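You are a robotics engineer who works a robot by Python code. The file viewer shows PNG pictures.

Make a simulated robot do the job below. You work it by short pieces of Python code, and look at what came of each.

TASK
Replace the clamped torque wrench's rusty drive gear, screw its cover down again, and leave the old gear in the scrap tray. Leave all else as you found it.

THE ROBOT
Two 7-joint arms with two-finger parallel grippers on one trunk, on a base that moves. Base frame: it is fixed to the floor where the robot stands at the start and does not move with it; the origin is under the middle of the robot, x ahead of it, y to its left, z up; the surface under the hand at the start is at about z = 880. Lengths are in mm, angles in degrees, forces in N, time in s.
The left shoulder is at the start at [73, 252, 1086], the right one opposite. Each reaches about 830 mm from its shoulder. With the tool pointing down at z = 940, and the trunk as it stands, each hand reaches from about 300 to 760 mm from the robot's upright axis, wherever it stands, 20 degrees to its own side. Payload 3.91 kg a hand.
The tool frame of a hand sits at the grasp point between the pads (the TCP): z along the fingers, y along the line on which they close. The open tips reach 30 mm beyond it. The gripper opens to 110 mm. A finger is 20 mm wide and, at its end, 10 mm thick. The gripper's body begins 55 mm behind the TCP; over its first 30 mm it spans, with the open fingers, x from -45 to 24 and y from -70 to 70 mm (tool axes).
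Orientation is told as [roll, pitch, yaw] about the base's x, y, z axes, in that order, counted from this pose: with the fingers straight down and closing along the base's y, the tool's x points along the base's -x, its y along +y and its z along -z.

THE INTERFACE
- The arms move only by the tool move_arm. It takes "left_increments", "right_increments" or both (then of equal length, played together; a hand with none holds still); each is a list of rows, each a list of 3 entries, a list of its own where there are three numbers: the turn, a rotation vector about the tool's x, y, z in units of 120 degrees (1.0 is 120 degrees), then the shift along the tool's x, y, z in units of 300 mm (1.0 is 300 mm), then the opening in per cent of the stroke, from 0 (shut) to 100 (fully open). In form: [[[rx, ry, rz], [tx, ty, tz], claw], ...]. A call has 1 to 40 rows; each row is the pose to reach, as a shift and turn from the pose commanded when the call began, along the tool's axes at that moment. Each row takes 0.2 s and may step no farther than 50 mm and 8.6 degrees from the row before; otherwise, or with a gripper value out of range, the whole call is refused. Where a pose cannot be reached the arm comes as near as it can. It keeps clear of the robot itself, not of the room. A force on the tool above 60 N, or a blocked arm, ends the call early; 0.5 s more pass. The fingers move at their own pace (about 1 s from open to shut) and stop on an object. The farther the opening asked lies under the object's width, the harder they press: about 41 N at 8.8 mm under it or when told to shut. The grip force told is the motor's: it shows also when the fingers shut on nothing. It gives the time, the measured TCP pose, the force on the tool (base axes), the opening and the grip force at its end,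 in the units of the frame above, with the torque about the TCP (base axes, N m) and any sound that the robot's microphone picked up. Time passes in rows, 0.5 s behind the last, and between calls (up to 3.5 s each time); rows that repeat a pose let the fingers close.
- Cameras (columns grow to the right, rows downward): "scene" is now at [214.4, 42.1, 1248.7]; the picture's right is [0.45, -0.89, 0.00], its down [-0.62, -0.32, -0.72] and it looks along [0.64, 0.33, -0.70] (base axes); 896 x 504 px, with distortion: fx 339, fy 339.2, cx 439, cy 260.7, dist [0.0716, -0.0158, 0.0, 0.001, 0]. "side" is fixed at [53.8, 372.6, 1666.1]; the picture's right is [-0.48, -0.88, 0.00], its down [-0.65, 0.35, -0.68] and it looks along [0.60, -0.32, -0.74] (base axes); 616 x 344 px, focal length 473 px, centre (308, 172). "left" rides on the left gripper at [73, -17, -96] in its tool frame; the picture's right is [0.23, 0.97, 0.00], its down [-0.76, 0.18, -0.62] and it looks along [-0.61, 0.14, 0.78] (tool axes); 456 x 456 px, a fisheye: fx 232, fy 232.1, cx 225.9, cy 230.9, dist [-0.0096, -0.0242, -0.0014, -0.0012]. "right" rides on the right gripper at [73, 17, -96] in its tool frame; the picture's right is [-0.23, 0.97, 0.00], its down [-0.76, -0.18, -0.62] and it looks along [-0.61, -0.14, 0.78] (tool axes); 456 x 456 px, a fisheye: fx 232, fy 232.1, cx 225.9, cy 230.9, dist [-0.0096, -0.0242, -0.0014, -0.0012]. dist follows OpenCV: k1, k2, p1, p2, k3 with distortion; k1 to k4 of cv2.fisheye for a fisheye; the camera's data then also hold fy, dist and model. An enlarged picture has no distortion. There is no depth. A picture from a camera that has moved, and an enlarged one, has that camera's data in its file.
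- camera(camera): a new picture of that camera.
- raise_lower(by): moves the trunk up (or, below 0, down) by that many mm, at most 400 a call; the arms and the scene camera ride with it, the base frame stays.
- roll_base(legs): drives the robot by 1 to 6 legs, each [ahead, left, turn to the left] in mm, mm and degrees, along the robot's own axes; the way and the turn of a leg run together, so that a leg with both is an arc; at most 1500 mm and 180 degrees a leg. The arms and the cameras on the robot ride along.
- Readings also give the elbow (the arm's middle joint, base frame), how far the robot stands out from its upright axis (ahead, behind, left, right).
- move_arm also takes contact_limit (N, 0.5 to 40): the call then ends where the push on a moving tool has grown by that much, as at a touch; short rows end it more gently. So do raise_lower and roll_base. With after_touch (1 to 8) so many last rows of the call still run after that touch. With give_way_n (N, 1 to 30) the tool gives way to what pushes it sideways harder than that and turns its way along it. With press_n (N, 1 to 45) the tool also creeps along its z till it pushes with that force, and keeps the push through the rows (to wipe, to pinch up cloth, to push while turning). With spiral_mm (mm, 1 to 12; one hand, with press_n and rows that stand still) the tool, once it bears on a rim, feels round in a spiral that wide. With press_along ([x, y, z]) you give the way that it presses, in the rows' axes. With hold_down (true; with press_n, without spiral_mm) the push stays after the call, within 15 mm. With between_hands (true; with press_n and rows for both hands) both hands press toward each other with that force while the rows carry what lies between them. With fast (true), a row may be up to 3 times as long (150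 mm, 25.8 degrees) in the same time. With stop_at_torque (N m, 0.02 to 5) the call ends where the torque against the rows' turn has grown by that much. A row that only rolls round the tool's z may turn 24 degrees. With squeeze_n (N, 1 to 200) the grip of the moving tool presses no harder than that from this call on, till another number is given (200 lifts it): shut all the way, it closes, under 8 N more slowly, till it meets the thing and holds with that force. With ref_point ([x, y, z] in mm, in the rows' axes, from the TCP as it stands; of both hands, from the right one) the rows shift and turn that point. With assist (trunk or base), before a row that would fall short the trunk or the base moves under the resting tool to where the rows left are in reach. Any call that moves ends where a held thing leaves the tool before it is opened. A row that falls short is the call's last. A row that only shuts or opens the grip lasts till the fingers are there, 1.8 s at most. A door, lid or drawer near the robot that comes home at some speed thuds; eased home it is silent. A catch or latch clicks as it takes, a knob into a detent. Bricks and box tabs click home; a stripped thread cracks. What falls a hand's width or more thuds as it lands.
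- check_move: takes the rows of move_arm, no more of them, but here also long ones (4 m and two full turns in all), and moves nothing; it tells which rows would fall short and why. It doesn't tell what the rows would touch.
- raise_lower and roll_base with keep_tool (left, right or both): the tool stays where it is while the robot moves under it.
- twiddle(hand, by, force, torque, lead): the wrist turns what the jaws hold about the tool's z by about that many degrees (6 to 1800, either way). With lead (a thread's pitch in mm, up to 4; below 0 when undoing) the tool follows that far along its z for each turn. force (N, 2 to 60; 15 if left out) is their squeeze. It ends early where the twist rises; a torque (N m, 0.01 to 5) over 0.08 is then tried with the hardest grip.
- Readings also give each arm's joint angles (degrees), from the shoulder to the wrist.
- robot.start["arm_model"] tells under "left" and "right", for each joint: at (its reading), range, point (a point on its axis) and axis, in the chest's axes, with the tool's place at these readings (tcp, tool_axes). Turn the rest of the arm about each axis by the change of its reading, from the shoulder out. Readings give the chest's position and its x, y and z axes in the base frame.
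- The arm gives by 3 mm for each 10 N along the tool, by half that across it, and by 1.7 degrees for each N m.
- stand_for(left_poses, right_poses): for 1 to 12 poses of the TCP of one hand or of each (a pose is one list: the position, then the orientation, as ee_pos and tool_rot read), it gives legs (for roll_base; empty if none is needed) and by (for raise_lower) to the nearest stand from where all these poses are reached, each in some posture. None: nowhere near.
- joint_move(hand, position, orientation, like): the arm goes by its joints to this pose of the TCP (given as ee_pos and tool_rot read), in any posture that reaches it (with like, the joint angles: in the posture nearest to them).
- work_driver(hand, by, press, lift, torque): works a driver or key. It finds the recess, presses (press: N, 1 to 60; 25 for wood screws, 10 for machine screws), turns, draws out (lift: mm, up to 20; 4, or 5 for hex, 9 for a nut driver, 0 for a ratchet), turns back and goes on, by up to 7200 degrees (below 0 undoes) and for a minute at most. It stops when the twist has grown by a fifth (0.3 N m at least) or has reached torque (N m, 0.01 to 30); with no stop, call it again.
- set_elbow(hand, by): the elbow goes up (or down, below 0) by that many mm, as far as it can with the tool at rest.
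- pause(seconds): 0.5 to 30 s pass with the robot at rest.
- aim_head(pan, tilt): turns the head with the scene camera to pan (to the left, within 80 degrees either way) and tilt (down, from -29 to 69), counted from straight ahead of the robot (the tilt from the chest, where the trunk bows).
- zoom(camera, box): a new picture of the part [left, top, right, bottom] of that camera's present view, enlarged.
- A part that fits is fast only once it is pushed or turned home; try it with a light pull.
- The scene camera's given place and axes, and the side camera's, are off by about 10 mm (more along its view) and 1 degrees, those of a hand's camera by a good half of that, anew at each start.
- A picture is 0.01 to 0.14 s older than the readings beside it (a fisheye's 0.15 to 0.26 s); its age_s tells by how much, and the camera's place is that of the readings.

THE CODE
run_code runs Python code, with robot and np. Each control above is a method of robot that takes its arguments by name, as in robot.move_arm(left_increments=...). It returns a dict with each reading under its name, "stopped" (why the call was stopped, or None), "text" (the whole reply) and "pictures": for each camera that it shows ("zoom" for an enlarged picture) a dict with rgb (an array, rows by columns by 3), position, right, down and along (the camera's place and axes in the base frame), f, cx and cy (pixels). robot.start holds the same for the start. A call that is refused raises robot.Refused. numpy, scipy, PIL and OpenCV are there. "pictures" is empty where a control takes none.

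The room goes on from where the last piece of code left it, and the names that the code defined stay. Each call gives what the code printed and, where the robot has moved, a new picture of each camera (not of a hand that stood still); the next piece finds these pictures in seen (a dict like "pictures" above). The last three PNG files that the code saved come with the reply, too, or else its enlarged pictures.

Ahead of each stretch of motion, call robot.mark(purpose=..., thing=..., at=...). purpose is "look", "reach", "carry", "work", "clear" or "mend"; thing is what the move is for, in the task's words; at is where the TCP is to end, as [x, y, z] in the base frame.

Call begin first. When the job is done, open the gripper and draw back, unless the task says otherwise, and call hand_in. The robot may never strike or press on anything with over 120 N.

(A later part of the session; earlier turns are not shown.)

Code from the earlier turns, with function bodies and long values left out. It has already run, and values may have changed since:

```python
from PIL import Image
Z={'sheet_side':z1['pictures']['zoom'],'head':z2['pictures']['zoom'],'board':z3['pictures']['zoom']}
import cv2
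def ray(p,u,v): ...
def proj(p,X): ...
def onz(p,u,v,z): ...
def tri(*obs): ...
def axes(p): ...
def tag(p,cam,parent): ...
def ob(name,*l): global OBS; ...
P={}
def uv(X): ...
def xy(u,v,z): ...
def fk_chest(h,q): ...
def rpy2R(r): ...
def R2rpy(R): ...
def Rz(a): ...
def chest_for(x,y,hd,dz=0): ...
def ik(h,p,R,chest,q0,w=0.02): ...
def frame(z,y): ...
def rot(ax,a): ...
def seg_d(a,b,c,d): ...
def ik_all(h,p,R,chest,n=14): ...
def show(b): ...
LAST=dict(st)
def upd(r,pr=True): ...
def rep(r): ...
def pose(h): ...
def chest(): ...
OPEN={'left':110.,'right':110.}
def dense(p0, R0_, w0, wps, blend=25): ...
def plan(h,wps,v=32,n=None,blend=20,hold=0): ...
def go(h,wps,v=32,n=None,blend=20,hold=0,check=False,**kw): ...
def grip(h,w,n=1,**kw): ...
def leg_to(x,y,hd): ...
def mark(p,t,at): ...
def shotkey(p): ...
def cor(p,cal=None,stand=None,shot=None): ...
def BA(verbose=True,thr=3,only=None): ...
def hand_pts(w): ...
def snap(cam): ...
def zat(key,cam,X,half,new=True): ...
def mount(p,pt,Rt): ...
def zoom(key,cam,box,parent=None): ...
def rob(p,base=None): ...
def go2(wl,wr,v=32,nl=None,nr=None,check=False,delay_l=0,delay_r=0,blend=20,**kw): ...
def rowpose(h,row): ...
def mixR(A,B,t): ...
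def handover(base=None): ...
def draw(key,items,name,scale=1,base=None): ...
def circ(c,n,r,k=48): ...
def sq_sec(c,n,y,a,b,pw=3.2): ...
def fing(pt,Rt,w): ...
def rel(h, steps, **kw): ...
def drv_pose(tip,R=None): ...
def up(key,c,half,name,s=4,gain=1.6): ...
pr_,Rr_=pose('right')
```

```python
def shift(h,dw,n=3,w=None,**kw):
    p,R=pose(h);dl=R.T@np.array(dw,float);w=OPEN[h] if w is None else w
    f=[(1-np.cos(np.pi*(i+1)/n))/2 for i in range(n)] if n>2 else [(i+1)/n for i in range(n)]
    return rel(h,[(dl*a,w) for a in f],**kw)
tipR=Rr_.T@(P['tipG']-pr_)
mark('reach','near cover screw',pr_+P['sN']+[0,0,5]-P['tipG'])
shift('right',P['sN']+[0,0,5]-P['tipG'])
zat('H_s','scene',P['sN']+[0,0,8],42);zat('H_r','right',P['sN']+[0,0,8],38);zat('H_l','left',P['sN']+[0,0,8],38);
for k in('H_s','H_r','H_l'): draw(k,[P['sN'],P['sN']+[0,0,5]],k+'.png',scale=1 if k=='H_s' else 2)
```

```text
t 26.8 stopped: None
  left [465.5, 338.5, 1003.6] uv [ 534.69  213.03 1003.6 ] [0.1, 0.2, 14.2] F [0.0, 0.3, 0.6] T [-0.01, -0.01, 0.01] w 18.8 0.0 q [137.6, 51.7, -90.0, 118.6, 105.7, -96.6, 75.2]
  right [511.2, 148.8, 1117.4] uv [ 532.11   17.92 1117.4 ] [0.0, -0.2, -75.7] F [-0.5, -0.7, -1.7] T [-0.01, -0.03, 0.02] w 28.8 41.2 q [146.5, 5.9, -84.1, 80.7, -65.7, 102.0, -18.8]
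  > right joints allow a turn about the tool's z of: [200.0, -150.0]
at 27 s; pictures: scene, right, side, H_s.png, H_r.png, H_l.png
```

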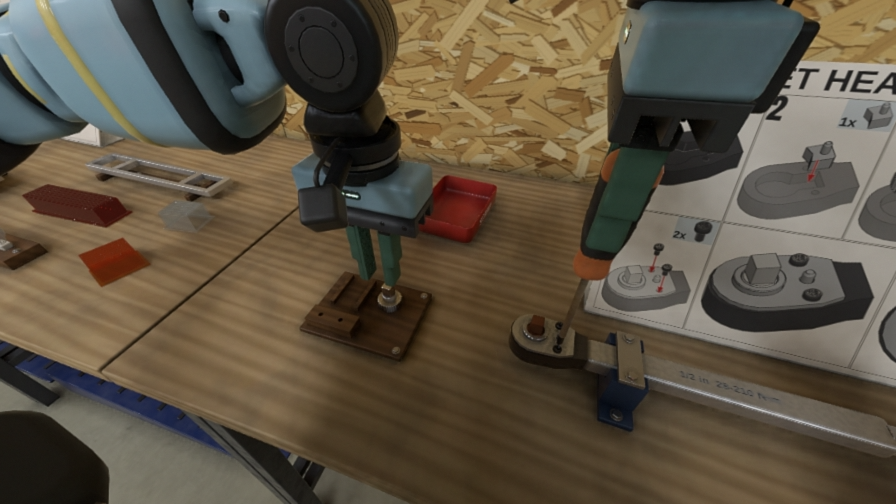

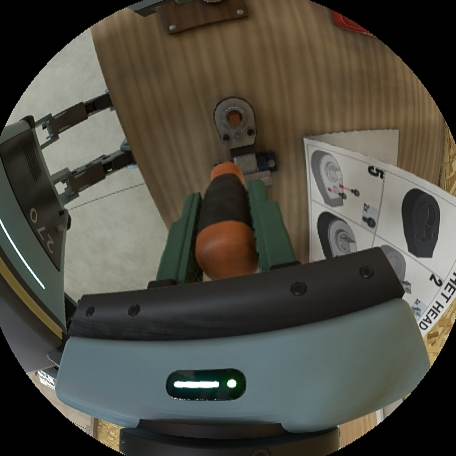

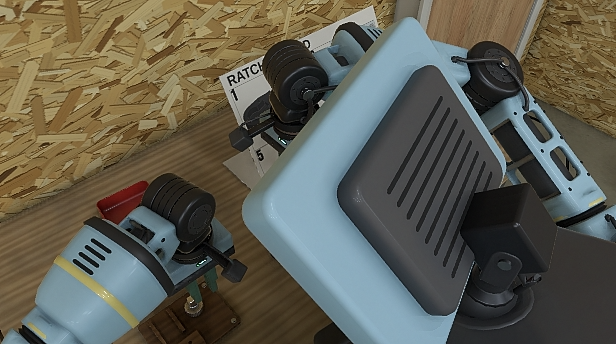

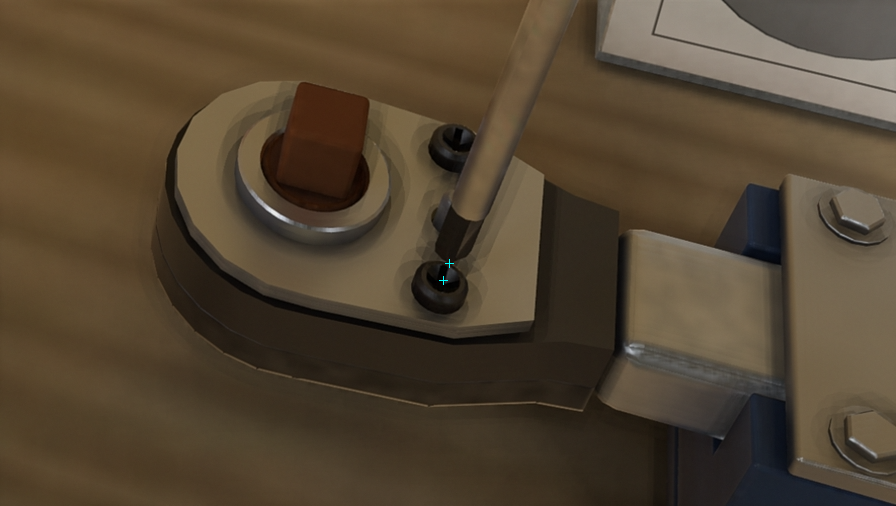

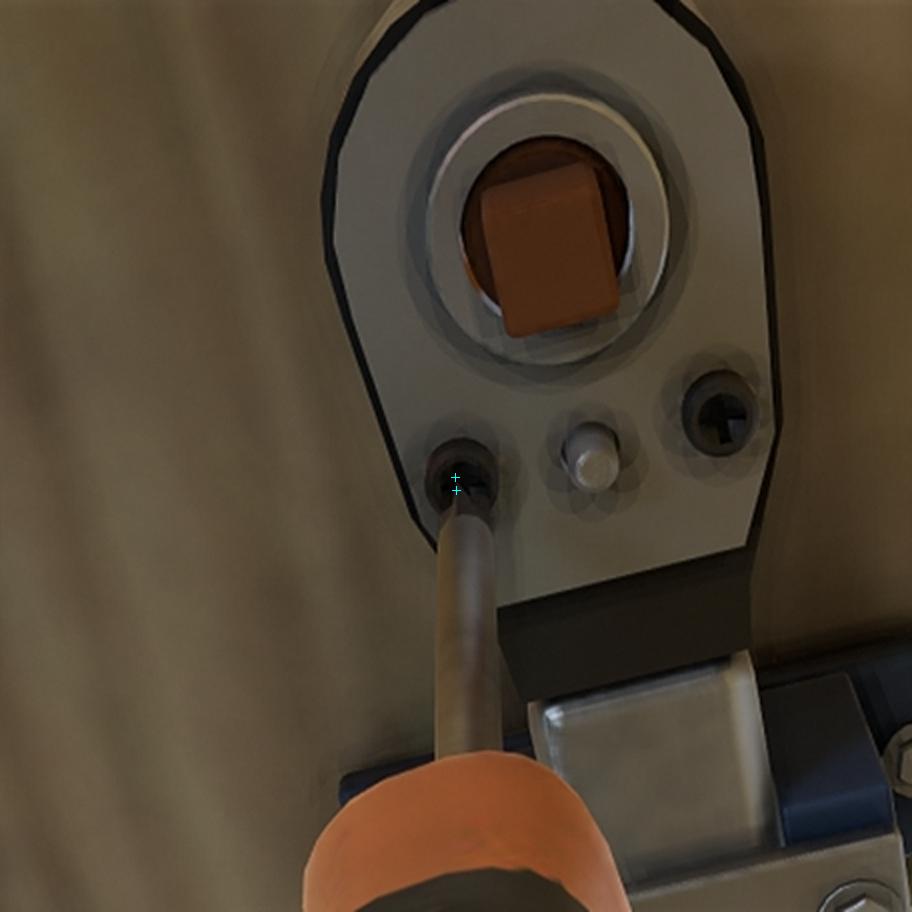

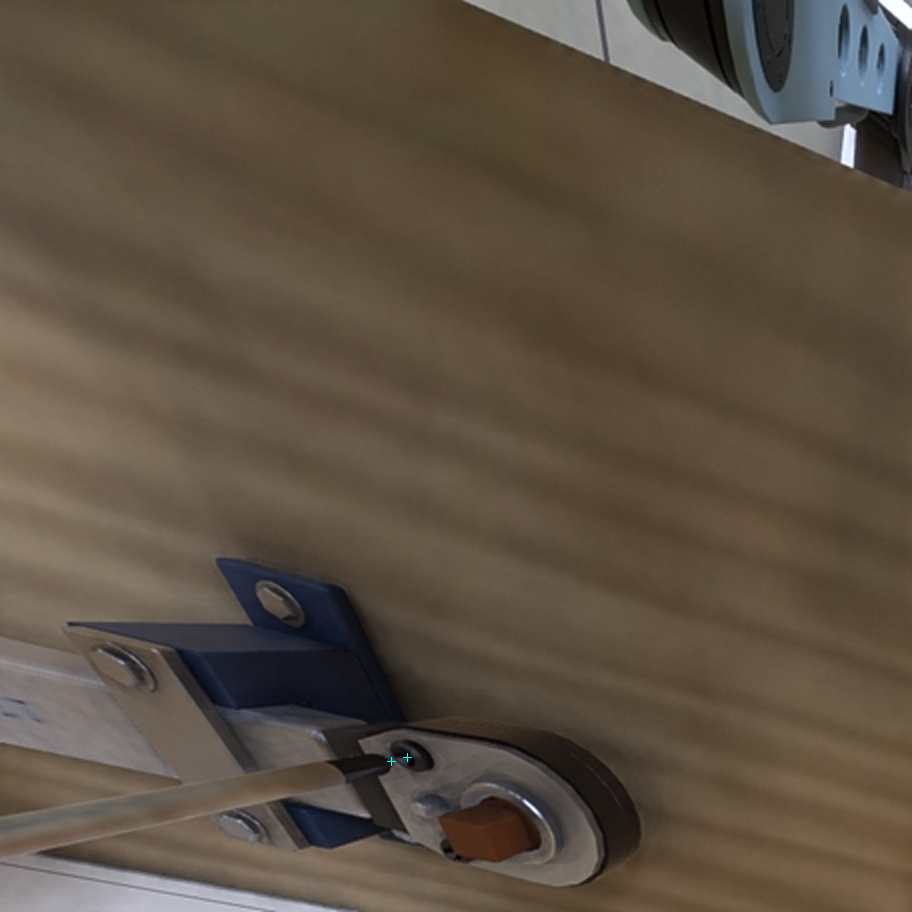

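```python
OVER_N=pose('right')
mark('work','near cover screw',OVER_N[0]-[0,0,5])
r=upd(robot.work_driver(hand='right',by=-1440,press=10,lift=4))
zat('I_s','scene',P['sN']+[0,0,8],42);zat('I_l','left',P['sN']+[0,0,8],38);
```

```text
t 86.0 stopped: None
  left [465.5, 338.2, 1004.0] uv [ 534.61  212.74 1004.  ] [0.1, 0.2, 14.2] F [1.3, -0.4, -0.3] T [-0.03, -0.04, 0.01] w 18.8 0.0 q [137.6, 51.6, -90.0, 118.6, 105.7, -96.5, 75.3]
  right [512.0, 148.1, 1116.7] uv [ 532.72   17.05 1116.7 ] [-0.2, 0.4, 39.9] F [-1.4, 0.3, -0.6] T [0.01, -0.01, -0.02] w 28.8 40.9 q [134.2, 2.8, -67.4, 80.6, -79.3, 115.2, -130.4]
  > turned: -483.0
at 86 s; pictures: scene, right, side, 107_zoom.png, 109_zoom.png
```

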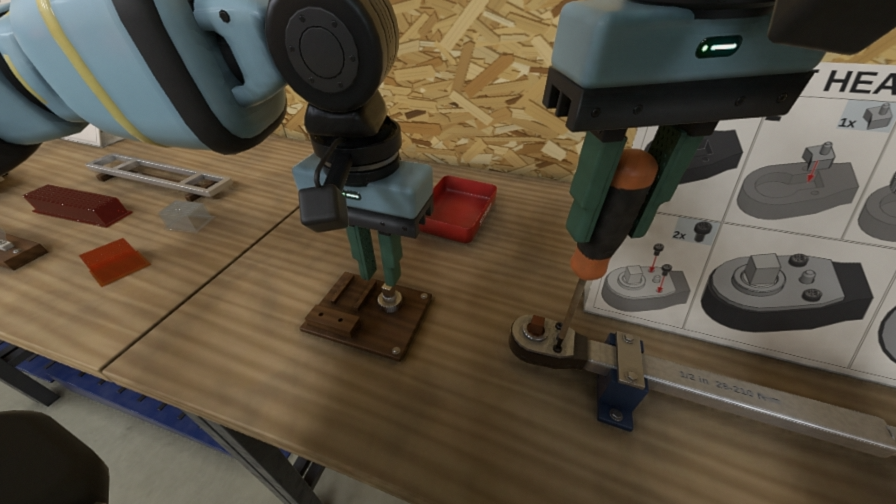

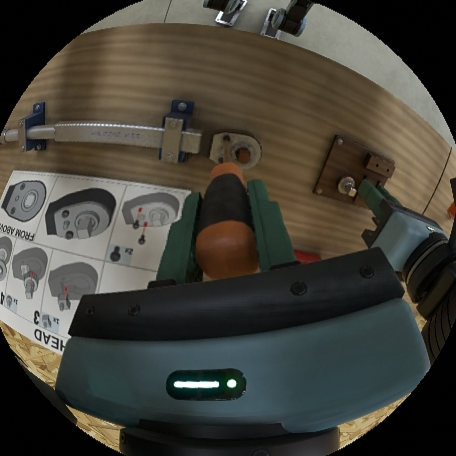

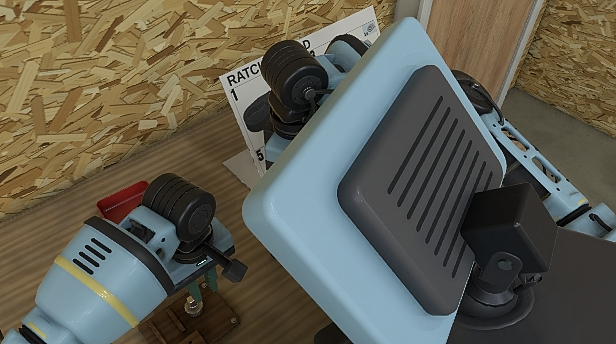

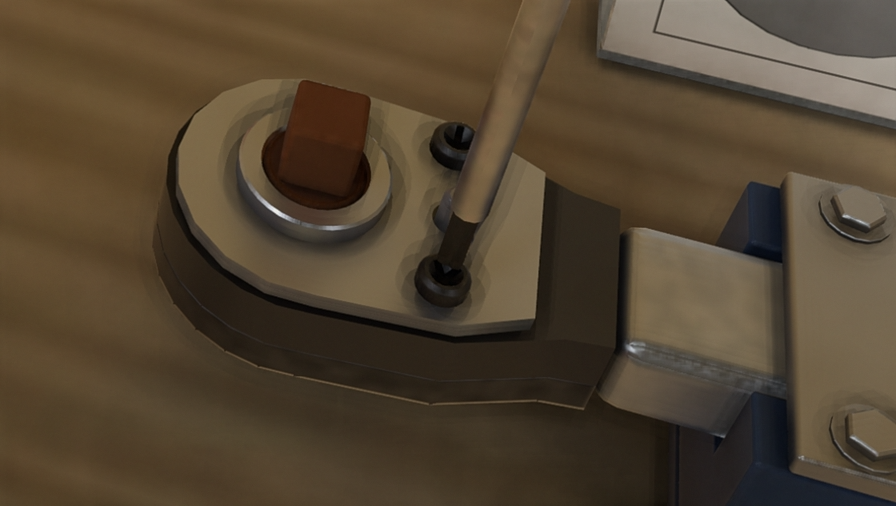

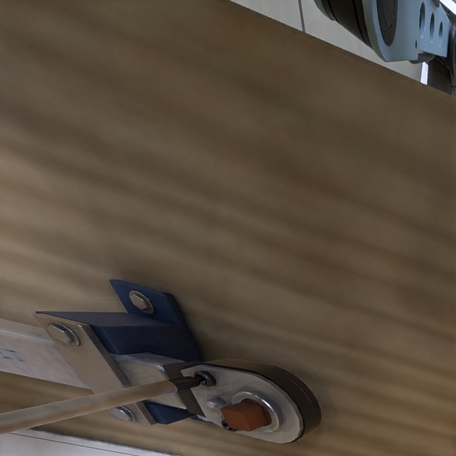

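```python
print(LAST['right_elbow'])
def screw_z(key,name,px,ref=None):
    # height of a head-top seen at px, on the known vertical axis
    p=cor(key);off=np.zeros(2)
    if ref: off=proj(p,P[ref[0]])-ref[1]
    zs=np.arange(-3,15,.05);e=[np.linalg.norm(proj(p,P[name]+[0,0,z])-off-px) for z in zs];return zs[int(np.argmin(e))],min(e)
mark('work','near cover screw',pose('right')[0])
r=upd(robot.work_driver(hand='right',by=-1440,press=10,lift=4)); print(LAST['right_elbow'])
zat('I_s','scene',P['sN']+[0,0,8],42);zat('I_l','left',P['sN']+[0,0,8],38);
```

```text
[480.1, -127.3, 1173.7]
t 131.5 stopped: None
  left [465.6, 338.1, 1004.0] uv [ 534.68  212.62 1004.  ] [0.1, 0.2, 14.2] F [-0.2, -0.1, 0.6] T [0.04, 0.06, -0.01] w 18.8 0.1 q [137.3, 51.7, -90.2, 118.7, 105.4, -96.3, 75.2]
  right [511.8, 148.9, 1118.2] uv [ 532.72   17.87 1118.2 ] [-0.6, 0.5, 23.7] F [0.0, -0.2, -1.2] T [0.02, -0.01, 0.0] w 28.7 41.1 q [135.1, 3.3, -69.0, 80.5, -78.0, 114.0, -114.7]
  > turned: -1090.0
[479.0, -128.8, 1181.3]
at 132 s; pictures: scene, right, side, 113_zoom.png, 115_zoom.png
```

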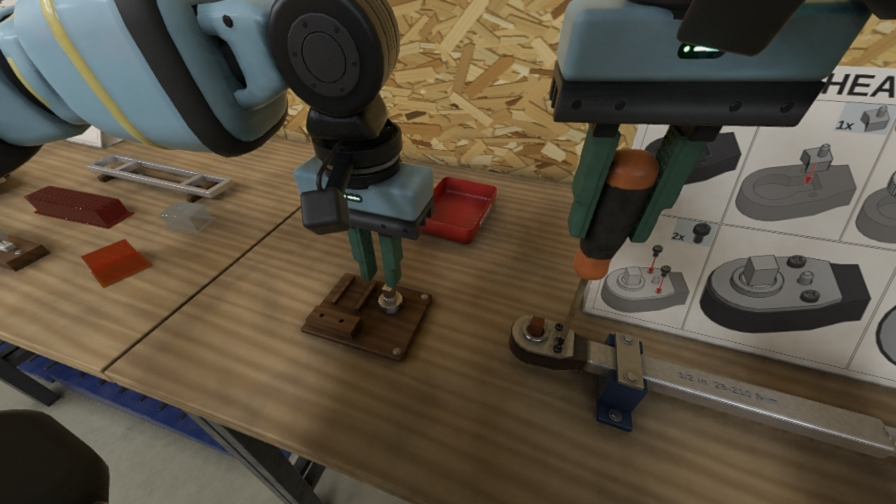

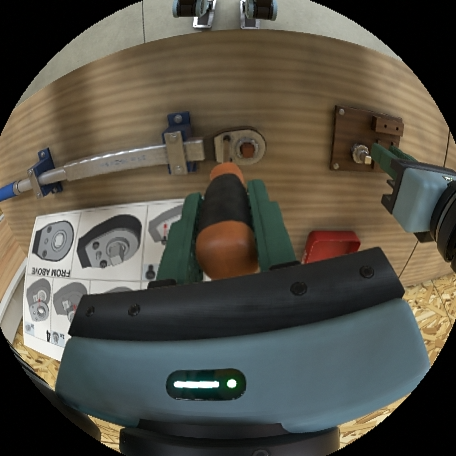

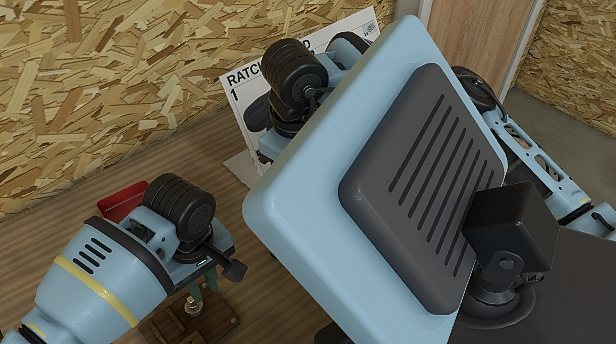

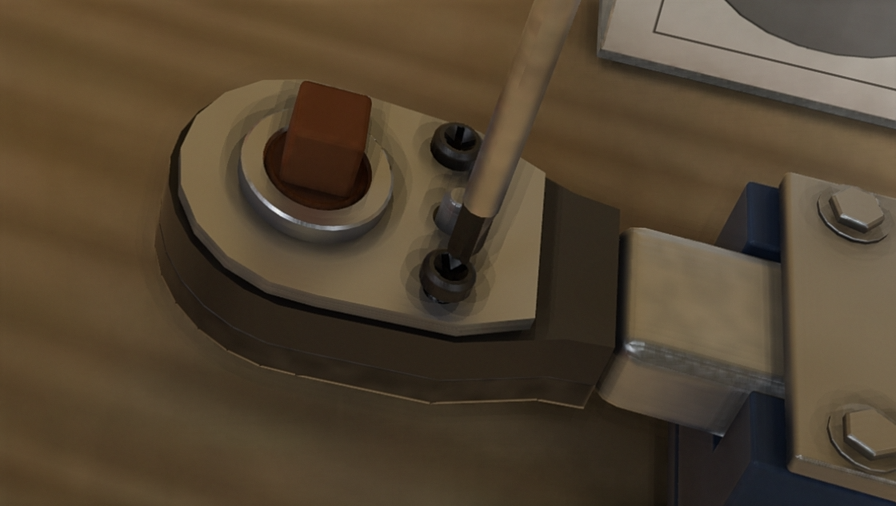

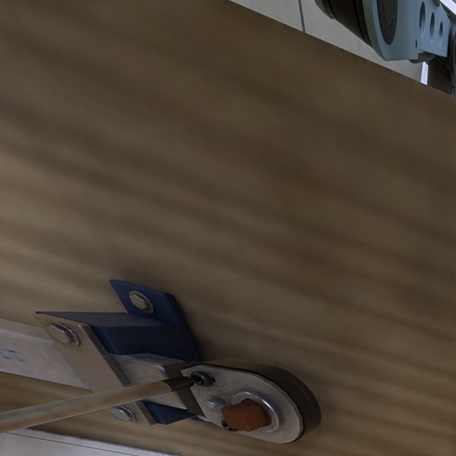

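```python
print(r['text']);print({k:v for k,v in r.items() if k not in LAST or k in('turned',)})
up('I_s',(450,240),100,'a.png');up('G_s',(450,240),100,'b.png');up('I_l',(205,385),50,'c.png',s=8)
```

```text
time_s: 131.5
left_ee_pos: [465.6, 338.1, 1004.0]
left_tool_rot: [0.1, 0.2, 14.2]
left_force: [-0.2, -0.1, 0.6]
left_ft_torque: [0.04, 0.06, -0.01]
left_grip_width: 18.8
left_grip_force: 0.1
left_joint angles: [137.3, 51.7, -90.2, 118.7, 105.4, -96.3, 75.2]
left_elbow: [290.4, 591.8, 1155.5]
right_ee_pos: [511.8, 148.9, 1118.2]
right_tool_rot: [-0.6, 0.5, 23.7]
right_force: [0.0, -0.2, -1.2]
right_ft_torque: [0.02, -0.01, 0.0]
right_grip_width: 28.7
right_grip_force: 41.1
right_joint angles: [135.1, 3.3, -69.0, 80.5, -78.0, 114.0, -114.7]
right_elbow: [479.0, -128.8, 1181.3]
trunk travel left (down, up): [-350.0, 164.0]
robot x, y, heading: [57.8, 63.7, 6.6]
stands out: [508.0, 306.0, 558.0, 319.0]
chest position: [115.3, 72.5, 1097.8]
chest axes: [[0.8545, 0.1011, -0.5095], [-0.1174, 0.9931, 0.0001], [0.506, 0.0598, 0.8605]]
head pan, tilt: [27.0, 44.3]
turned: -1090.0
{'turned': -1090.0}
a.png origin 350 140 scale 4
b.png origin 350 140 scale 4
c.png origin 155 335 scale 8
at 132 s; pictures: a.png, b.png, c.png
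```

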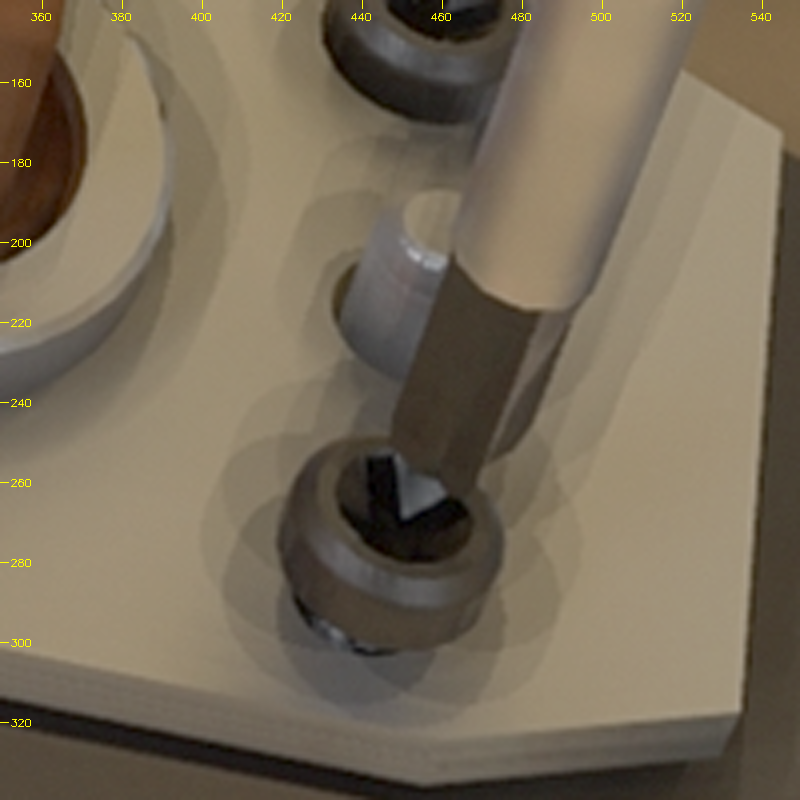

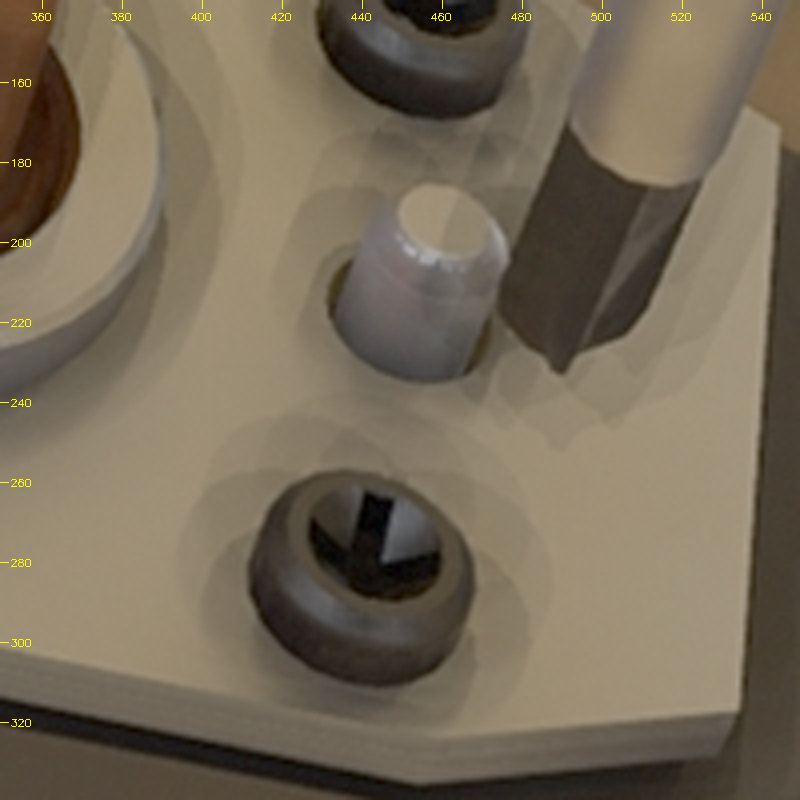

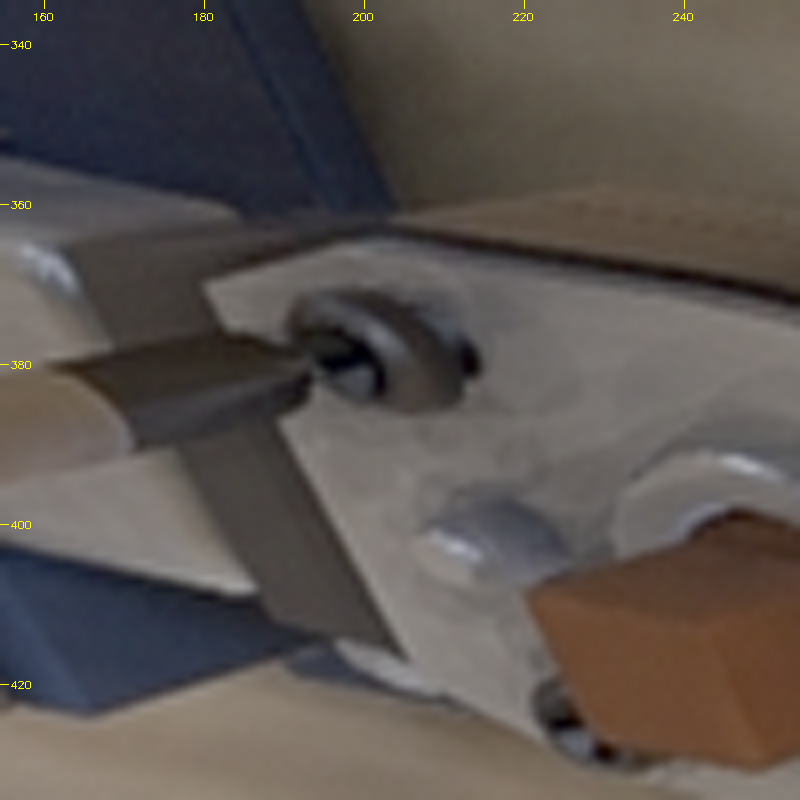

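```python
mark('work','near cover screw',pose('right')[0])
r=upd(robot.work_driver(hand='right',by=-1080,press=10,lift=4));print(LAST['right_elbow'])
zat('J_s','scene',P['sN']+[0,0,8],42);zat('J_l','left',P['sN']+[0,0,8],38);
up('J_s',(450,240),100,'a.png');up('J_l',(205,385),50,'c.png',s=8)
```

```text
t 152.6 stopped: it comes no further out
  left [465.5, 338.2, 1004.0] uv [ 534.61  212.74 1004.  ] [0.1, 0.2, 14.2] F [-0.9, 0.1, -0.4] T [0.03, -0.02, 0.05] w 18.8 0.0 q [137.5, 51.7, -90.1, 118.6, 105.6, -96.4, 75.3]
  right [512.9, 146.9, 1118.2] uv [ 533.29   15.66 1118.2 ] [-0.2, 0.3, 16.0] F [0.2, -0.2, -1.0] T [0.02, 0.0, 0.02] w 28.7 41.4 q [139.0, 4.7, -74.2, 80.7, -73.6, 109.7, -107.8]
  > turned: -365.0
  > stopped: it comes no further out
[471.6, -139.4, 1198.9]
a.png origin 350 140 scale 4
c.png origin 155 335 scale 8
at 153 s; pictures: scene, right, side, a.png, c.png
```

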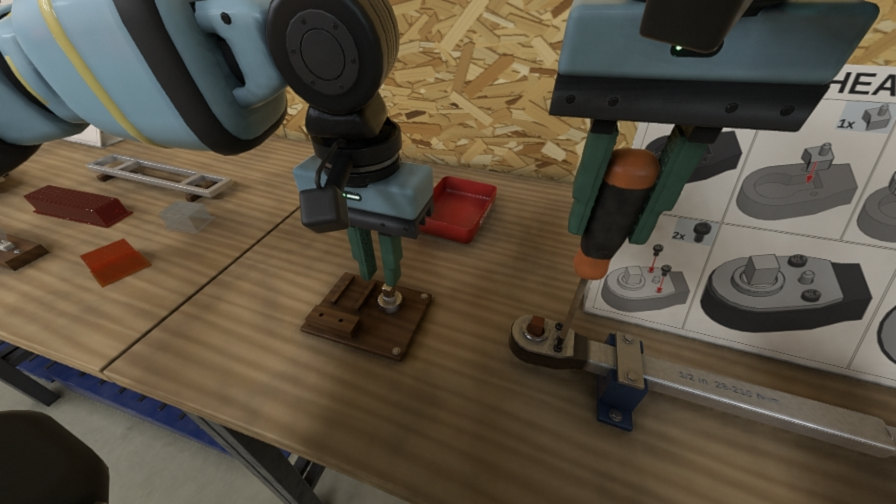

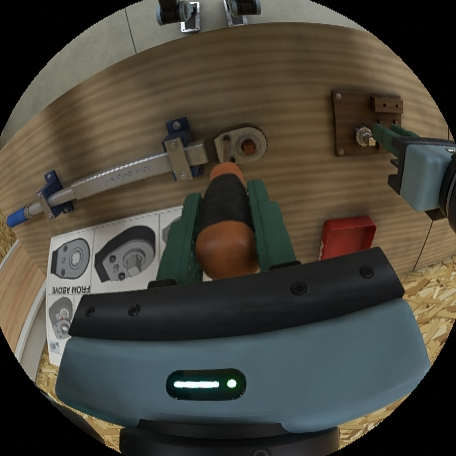

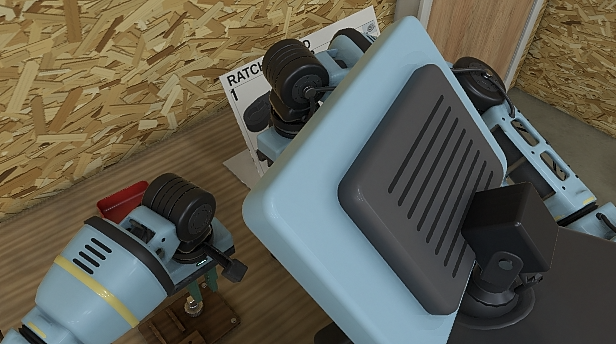

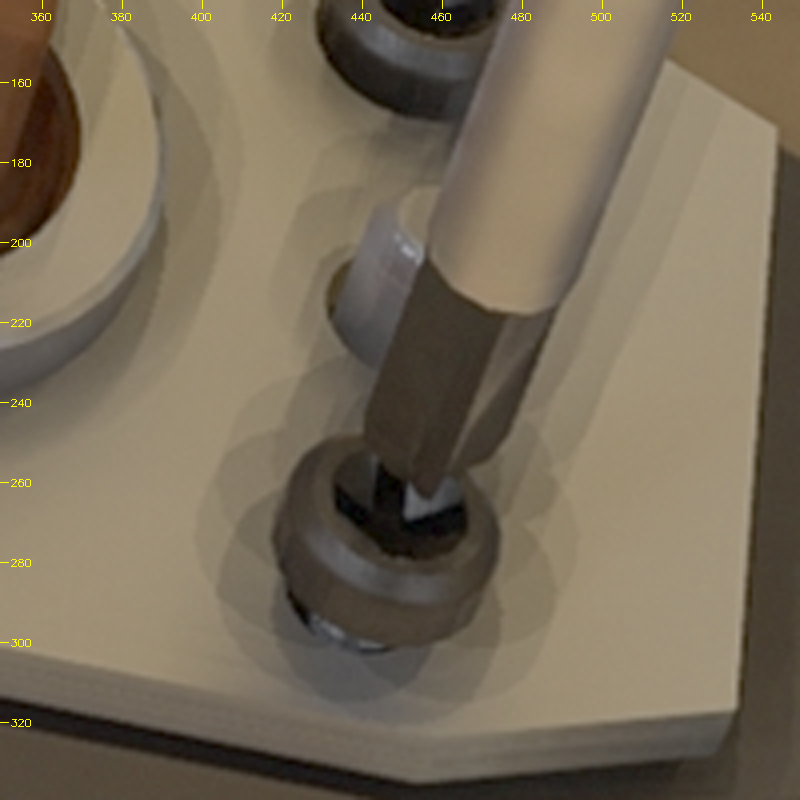

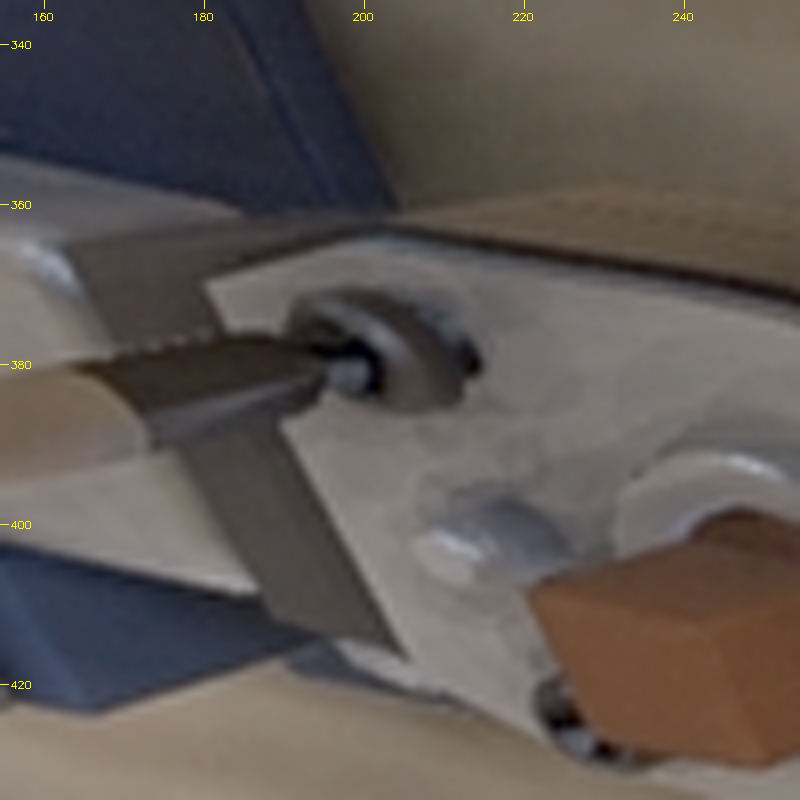

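```python
def pinned(key,refs):
    # picture corrected by known landmarks (pixel shift)
    p=cor(key);off=np.mean([np.array(px)-proj(p,P[n]) for n,px in refs],0);p['cx']+=off[0];p['cy']+=off[1];return p
Js=pinned('J_s',[('sF',(458,136))]);Jl=pinned('J_l',[('pin',(209.5,403.5))])
tipJ,e=tri((Js,456,263.5),(Jl,196,380.5));sNo,e2=tri((Js,449.7,265),(Jl,197,379));print(uv(tipJ),e,uv(sNo),e2)
pr_,Rr_=pose('right');print('tip in right',Rr_.T@(tipJ-pr_))
dlt=P['sF']+[0,0,5]-tipJ;print(dlt)
mark('reach','far cover screw',pr_+dlt)
go('right',[(pr_+[0,0,11],Rr_),(pr_+[dlt[0],dlt[1],11],Rr_),(pr_+dlt,Rr_)],n=7,blend=5)
zat('K_s','scene',P['sN']+[0,0,8],42);zat('K_r','right',P['sF']+[0,0,8],38);
for k in('K_s','K_r'): draw(k,[P['sF'],P['sF']+[0,0,5],P['pin']],k+'.png',scale=1 if k=='K_s' else 2)
```

```text
[533.62  14.63 939.1 ] [0.31 0.31] [532.62  15.71 939.25] [0.12 0.12]
tip in right [ -1.23  -0.41 179.09]
[28.6   8.9   1.91]
t 154.4 stopped: None
  left [465.5, 338.2, 1003.8] uv [ 534.61  212.74 1003.8 ] [0.1, 0.2, 14.1] F [-0.1, 0.2, -0.4] T [0.0, 0.02, 0.0] w 18.8 0.0 q [137.5, 51.7, -90.1, 118.6, 105.6, -96.4, 75.2]
  right [542.5, 157.1, 1121.0] uv [ 564.49   18.24 1121.  ] [-0.3, 0.4, 15.9] F [0.3, -0.5, -1.6] T [0.02, 0.0, 0.0] w 28.7 40.5 q [145.9, 3.0, -85.2, 71.8, -67.3, 103.4, -116.7]
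  > right joints allow a turn about the tool's z of: [300.0, -50.0]
at 154 s; pictures: scene, right, side, K_s.png, K_r.png
```

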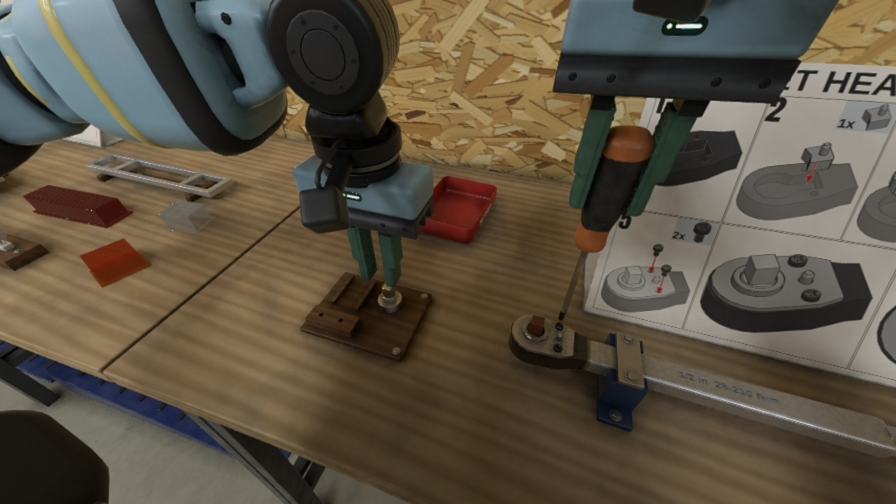

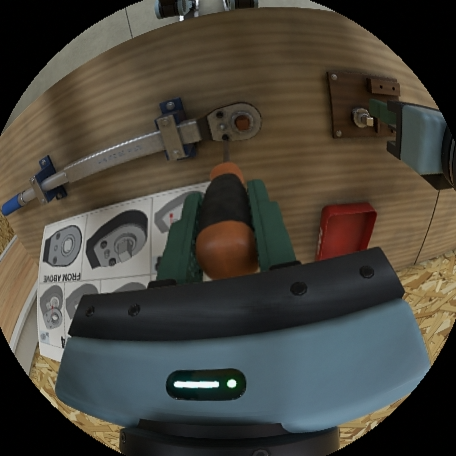

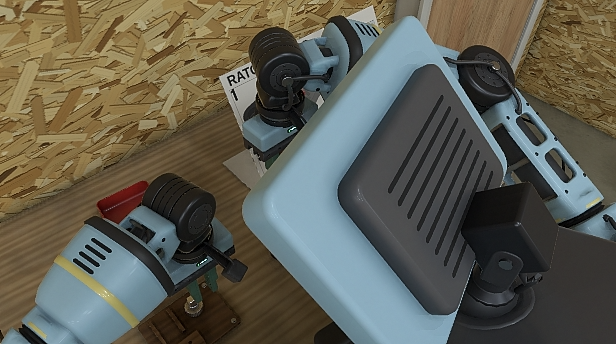

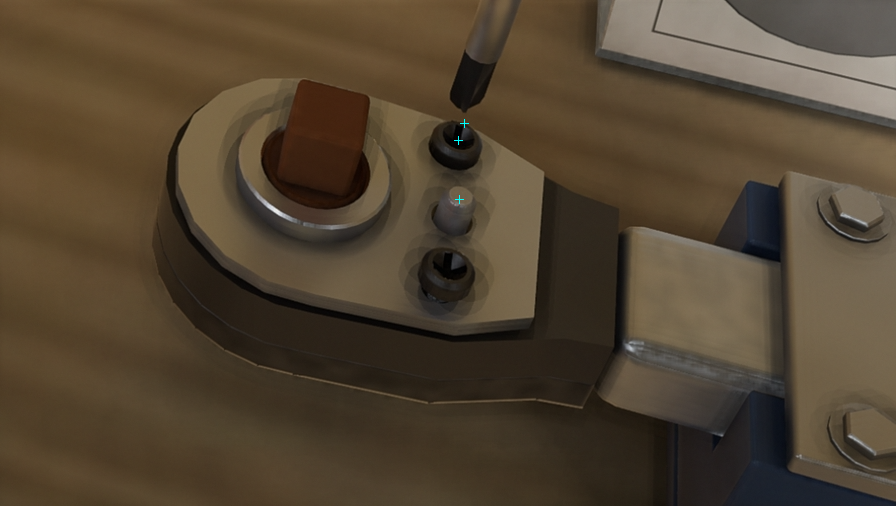

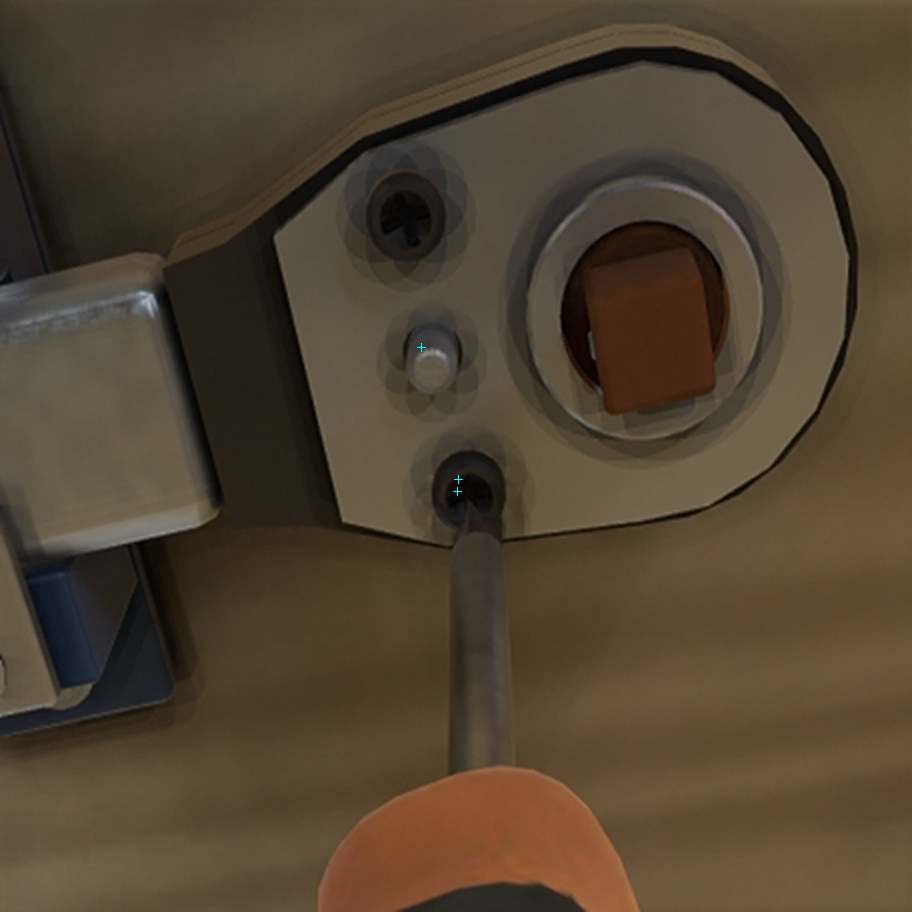

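```python
OVER_F=pose('right')
mark('work','far cover screw',OVER_F[0]-[0,0,6])
tot=0
r=upd(robot.work_driver(hand='right',by=-2160,press=10,lift=4));tot+=r['turned']
zat('L_s','scene',P['sN']+[0,0,8],42);
```

```text
t 212.8 stopped: None
  left [465.5, 338.2, 1004.0] uv [ 534.61  212.74 1004.  ] [0.1, 0.2, 14.2] F [0.0, 0.0, -0.3] T [0.0, -0.03, 0.0] w 18.8 0.0 q [137.5, 51.7, -90.1, 118.6, 105.6, -96.4, 75.3]
  right [543.0, 154.1, 1116.2] uv [ 564.24   15.2  1116.2 ] [0.1, 0.6, 36.1] F [0.3, 0.2, -0.8] T [0.02, 0.0, -0.02] w 28.7 41.4 q [137.0, 1.9, -72.5, 72.6, -78.7, 111.9, -134.0]
  > turned: -383.0
at 213 s; pictures: scene, right, side, 131_zoom.png
```

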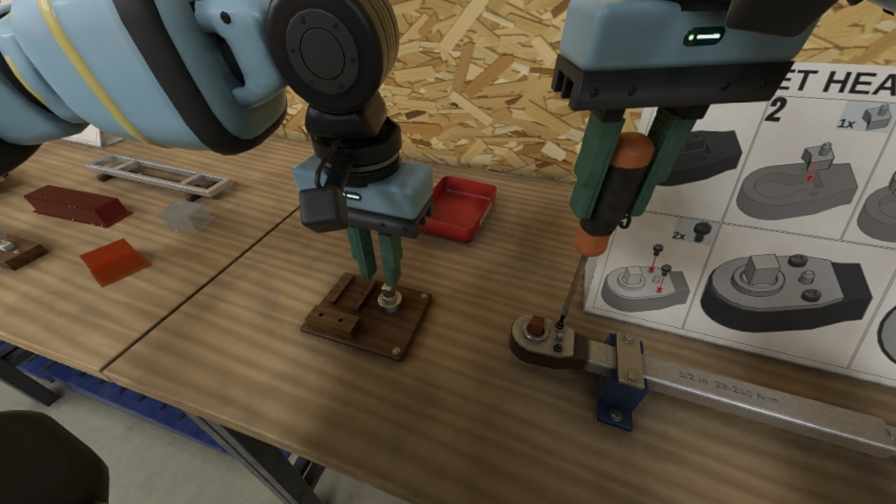

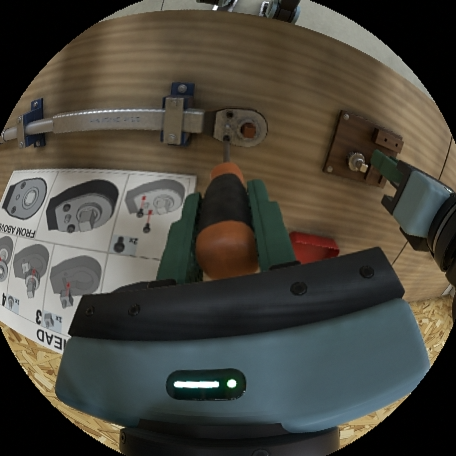

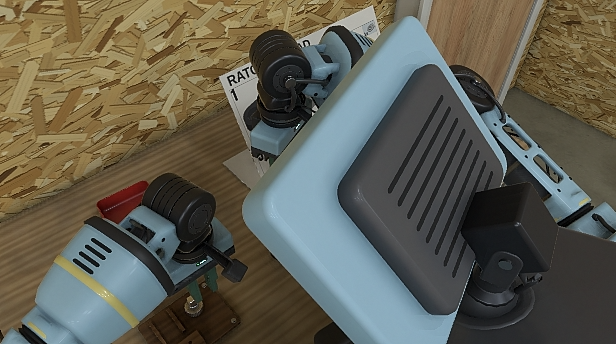

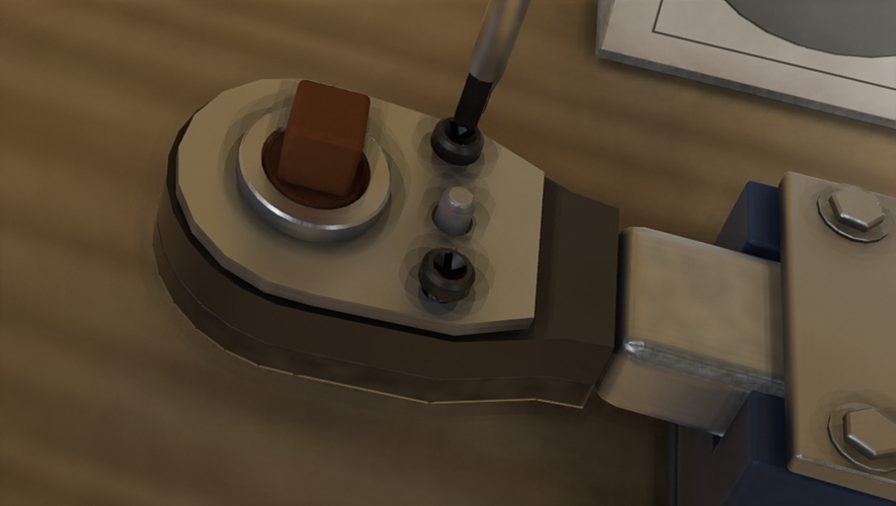

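```python
mark('work','far cover screw',pose('right')[0])
r=upd(robot.work_driver(hand='right',by=-2160,press=10,lift=4));tot+=r['turned'];print(tot)
zat('L_s','scene',P['sN']+[0,0,8],42);
```

```text
t 267.5 stopped: None
  left [464.9, 338.2, 1005.0] uv [ 534.03  212.89 1005.  ] [0.1, 0.2, 14.2] F [-0.5, -0.7, 0.4] T [-0.03, 0.01, 0.02] w 18.8 0.0 q [137.8, 51.6, -89.9, 118.6, 105.9, -96.7, 75.3]
  right [540.9, 154.5, 1117.4] uv [ 562.3    16.11 1117.4 ] [-0.2, 0.5, 16.1] F [0.0, -0.7, -0.2] T [-0.02, 0.03, -0.03] w 28.7 40.8 q [138.0, 2.0, -73.1, 72.5, -77.6, 111.6, -113.9]
  > turned: -1273.0
-1656.0
at 268 s; pictures: scene, right, side, 135_zoom.png
```

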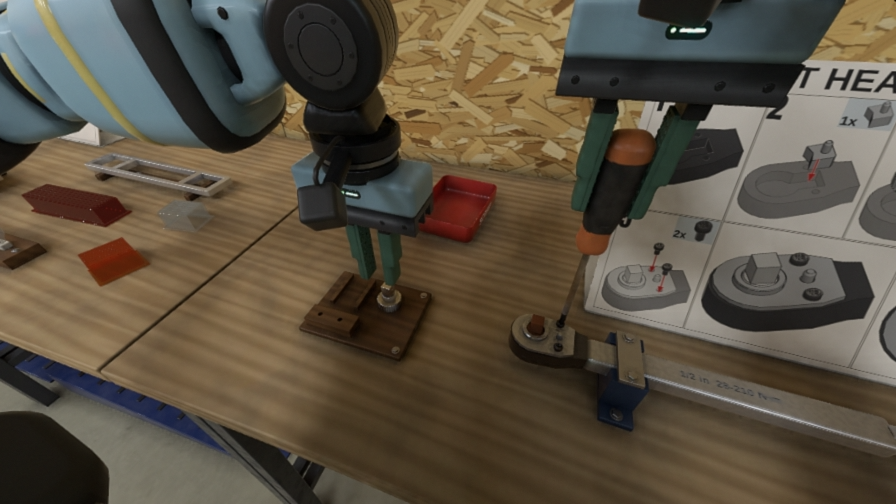

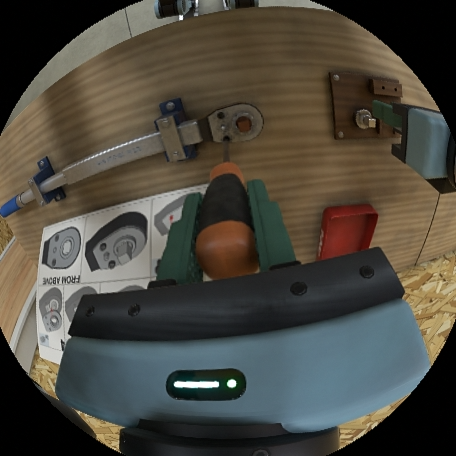

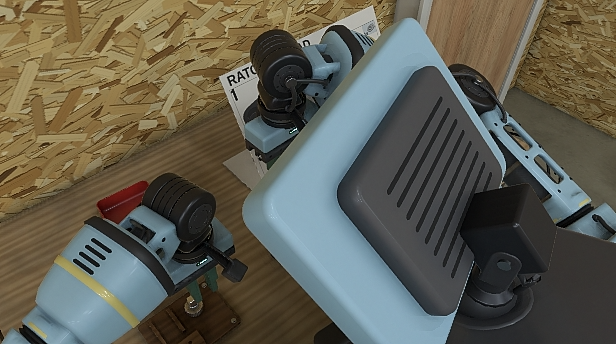

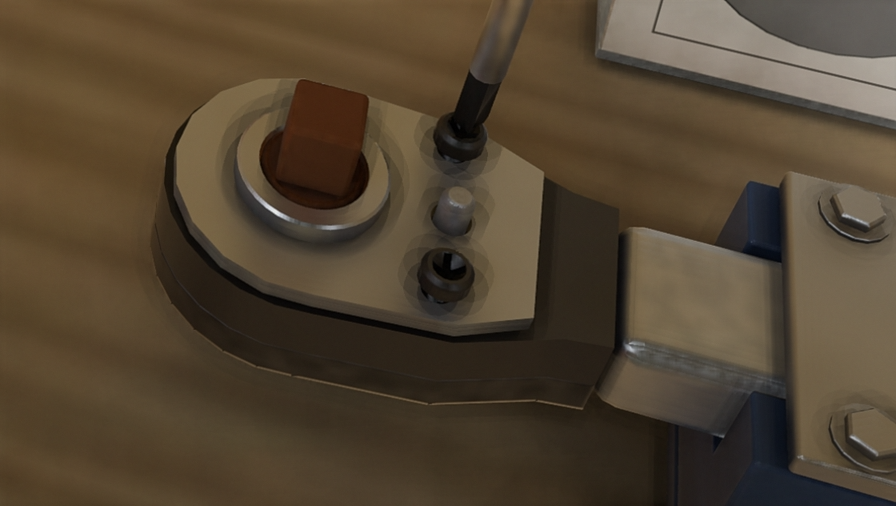

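```python
zat('L_r','right',P['pin'],38)
up('L_s',(460,140),60,'a.png',s=6);up('G_s',(460,140),60,'b.png',s=6);up('L_r',(228,228),114,'c.png',s=4)
Gs=cor('G_s');print(proj(Gs,P['sF']+[0,0,3.3])-proj(Gs,P['sF']))
```

```text
a.png origin 400 80 scale 6
b.png origin 400 80 scale 6
c.png origin 114 114 scale 4
[  4.19 -11.16]
at 268 s; pictures: a.png, b.png, c.png
```

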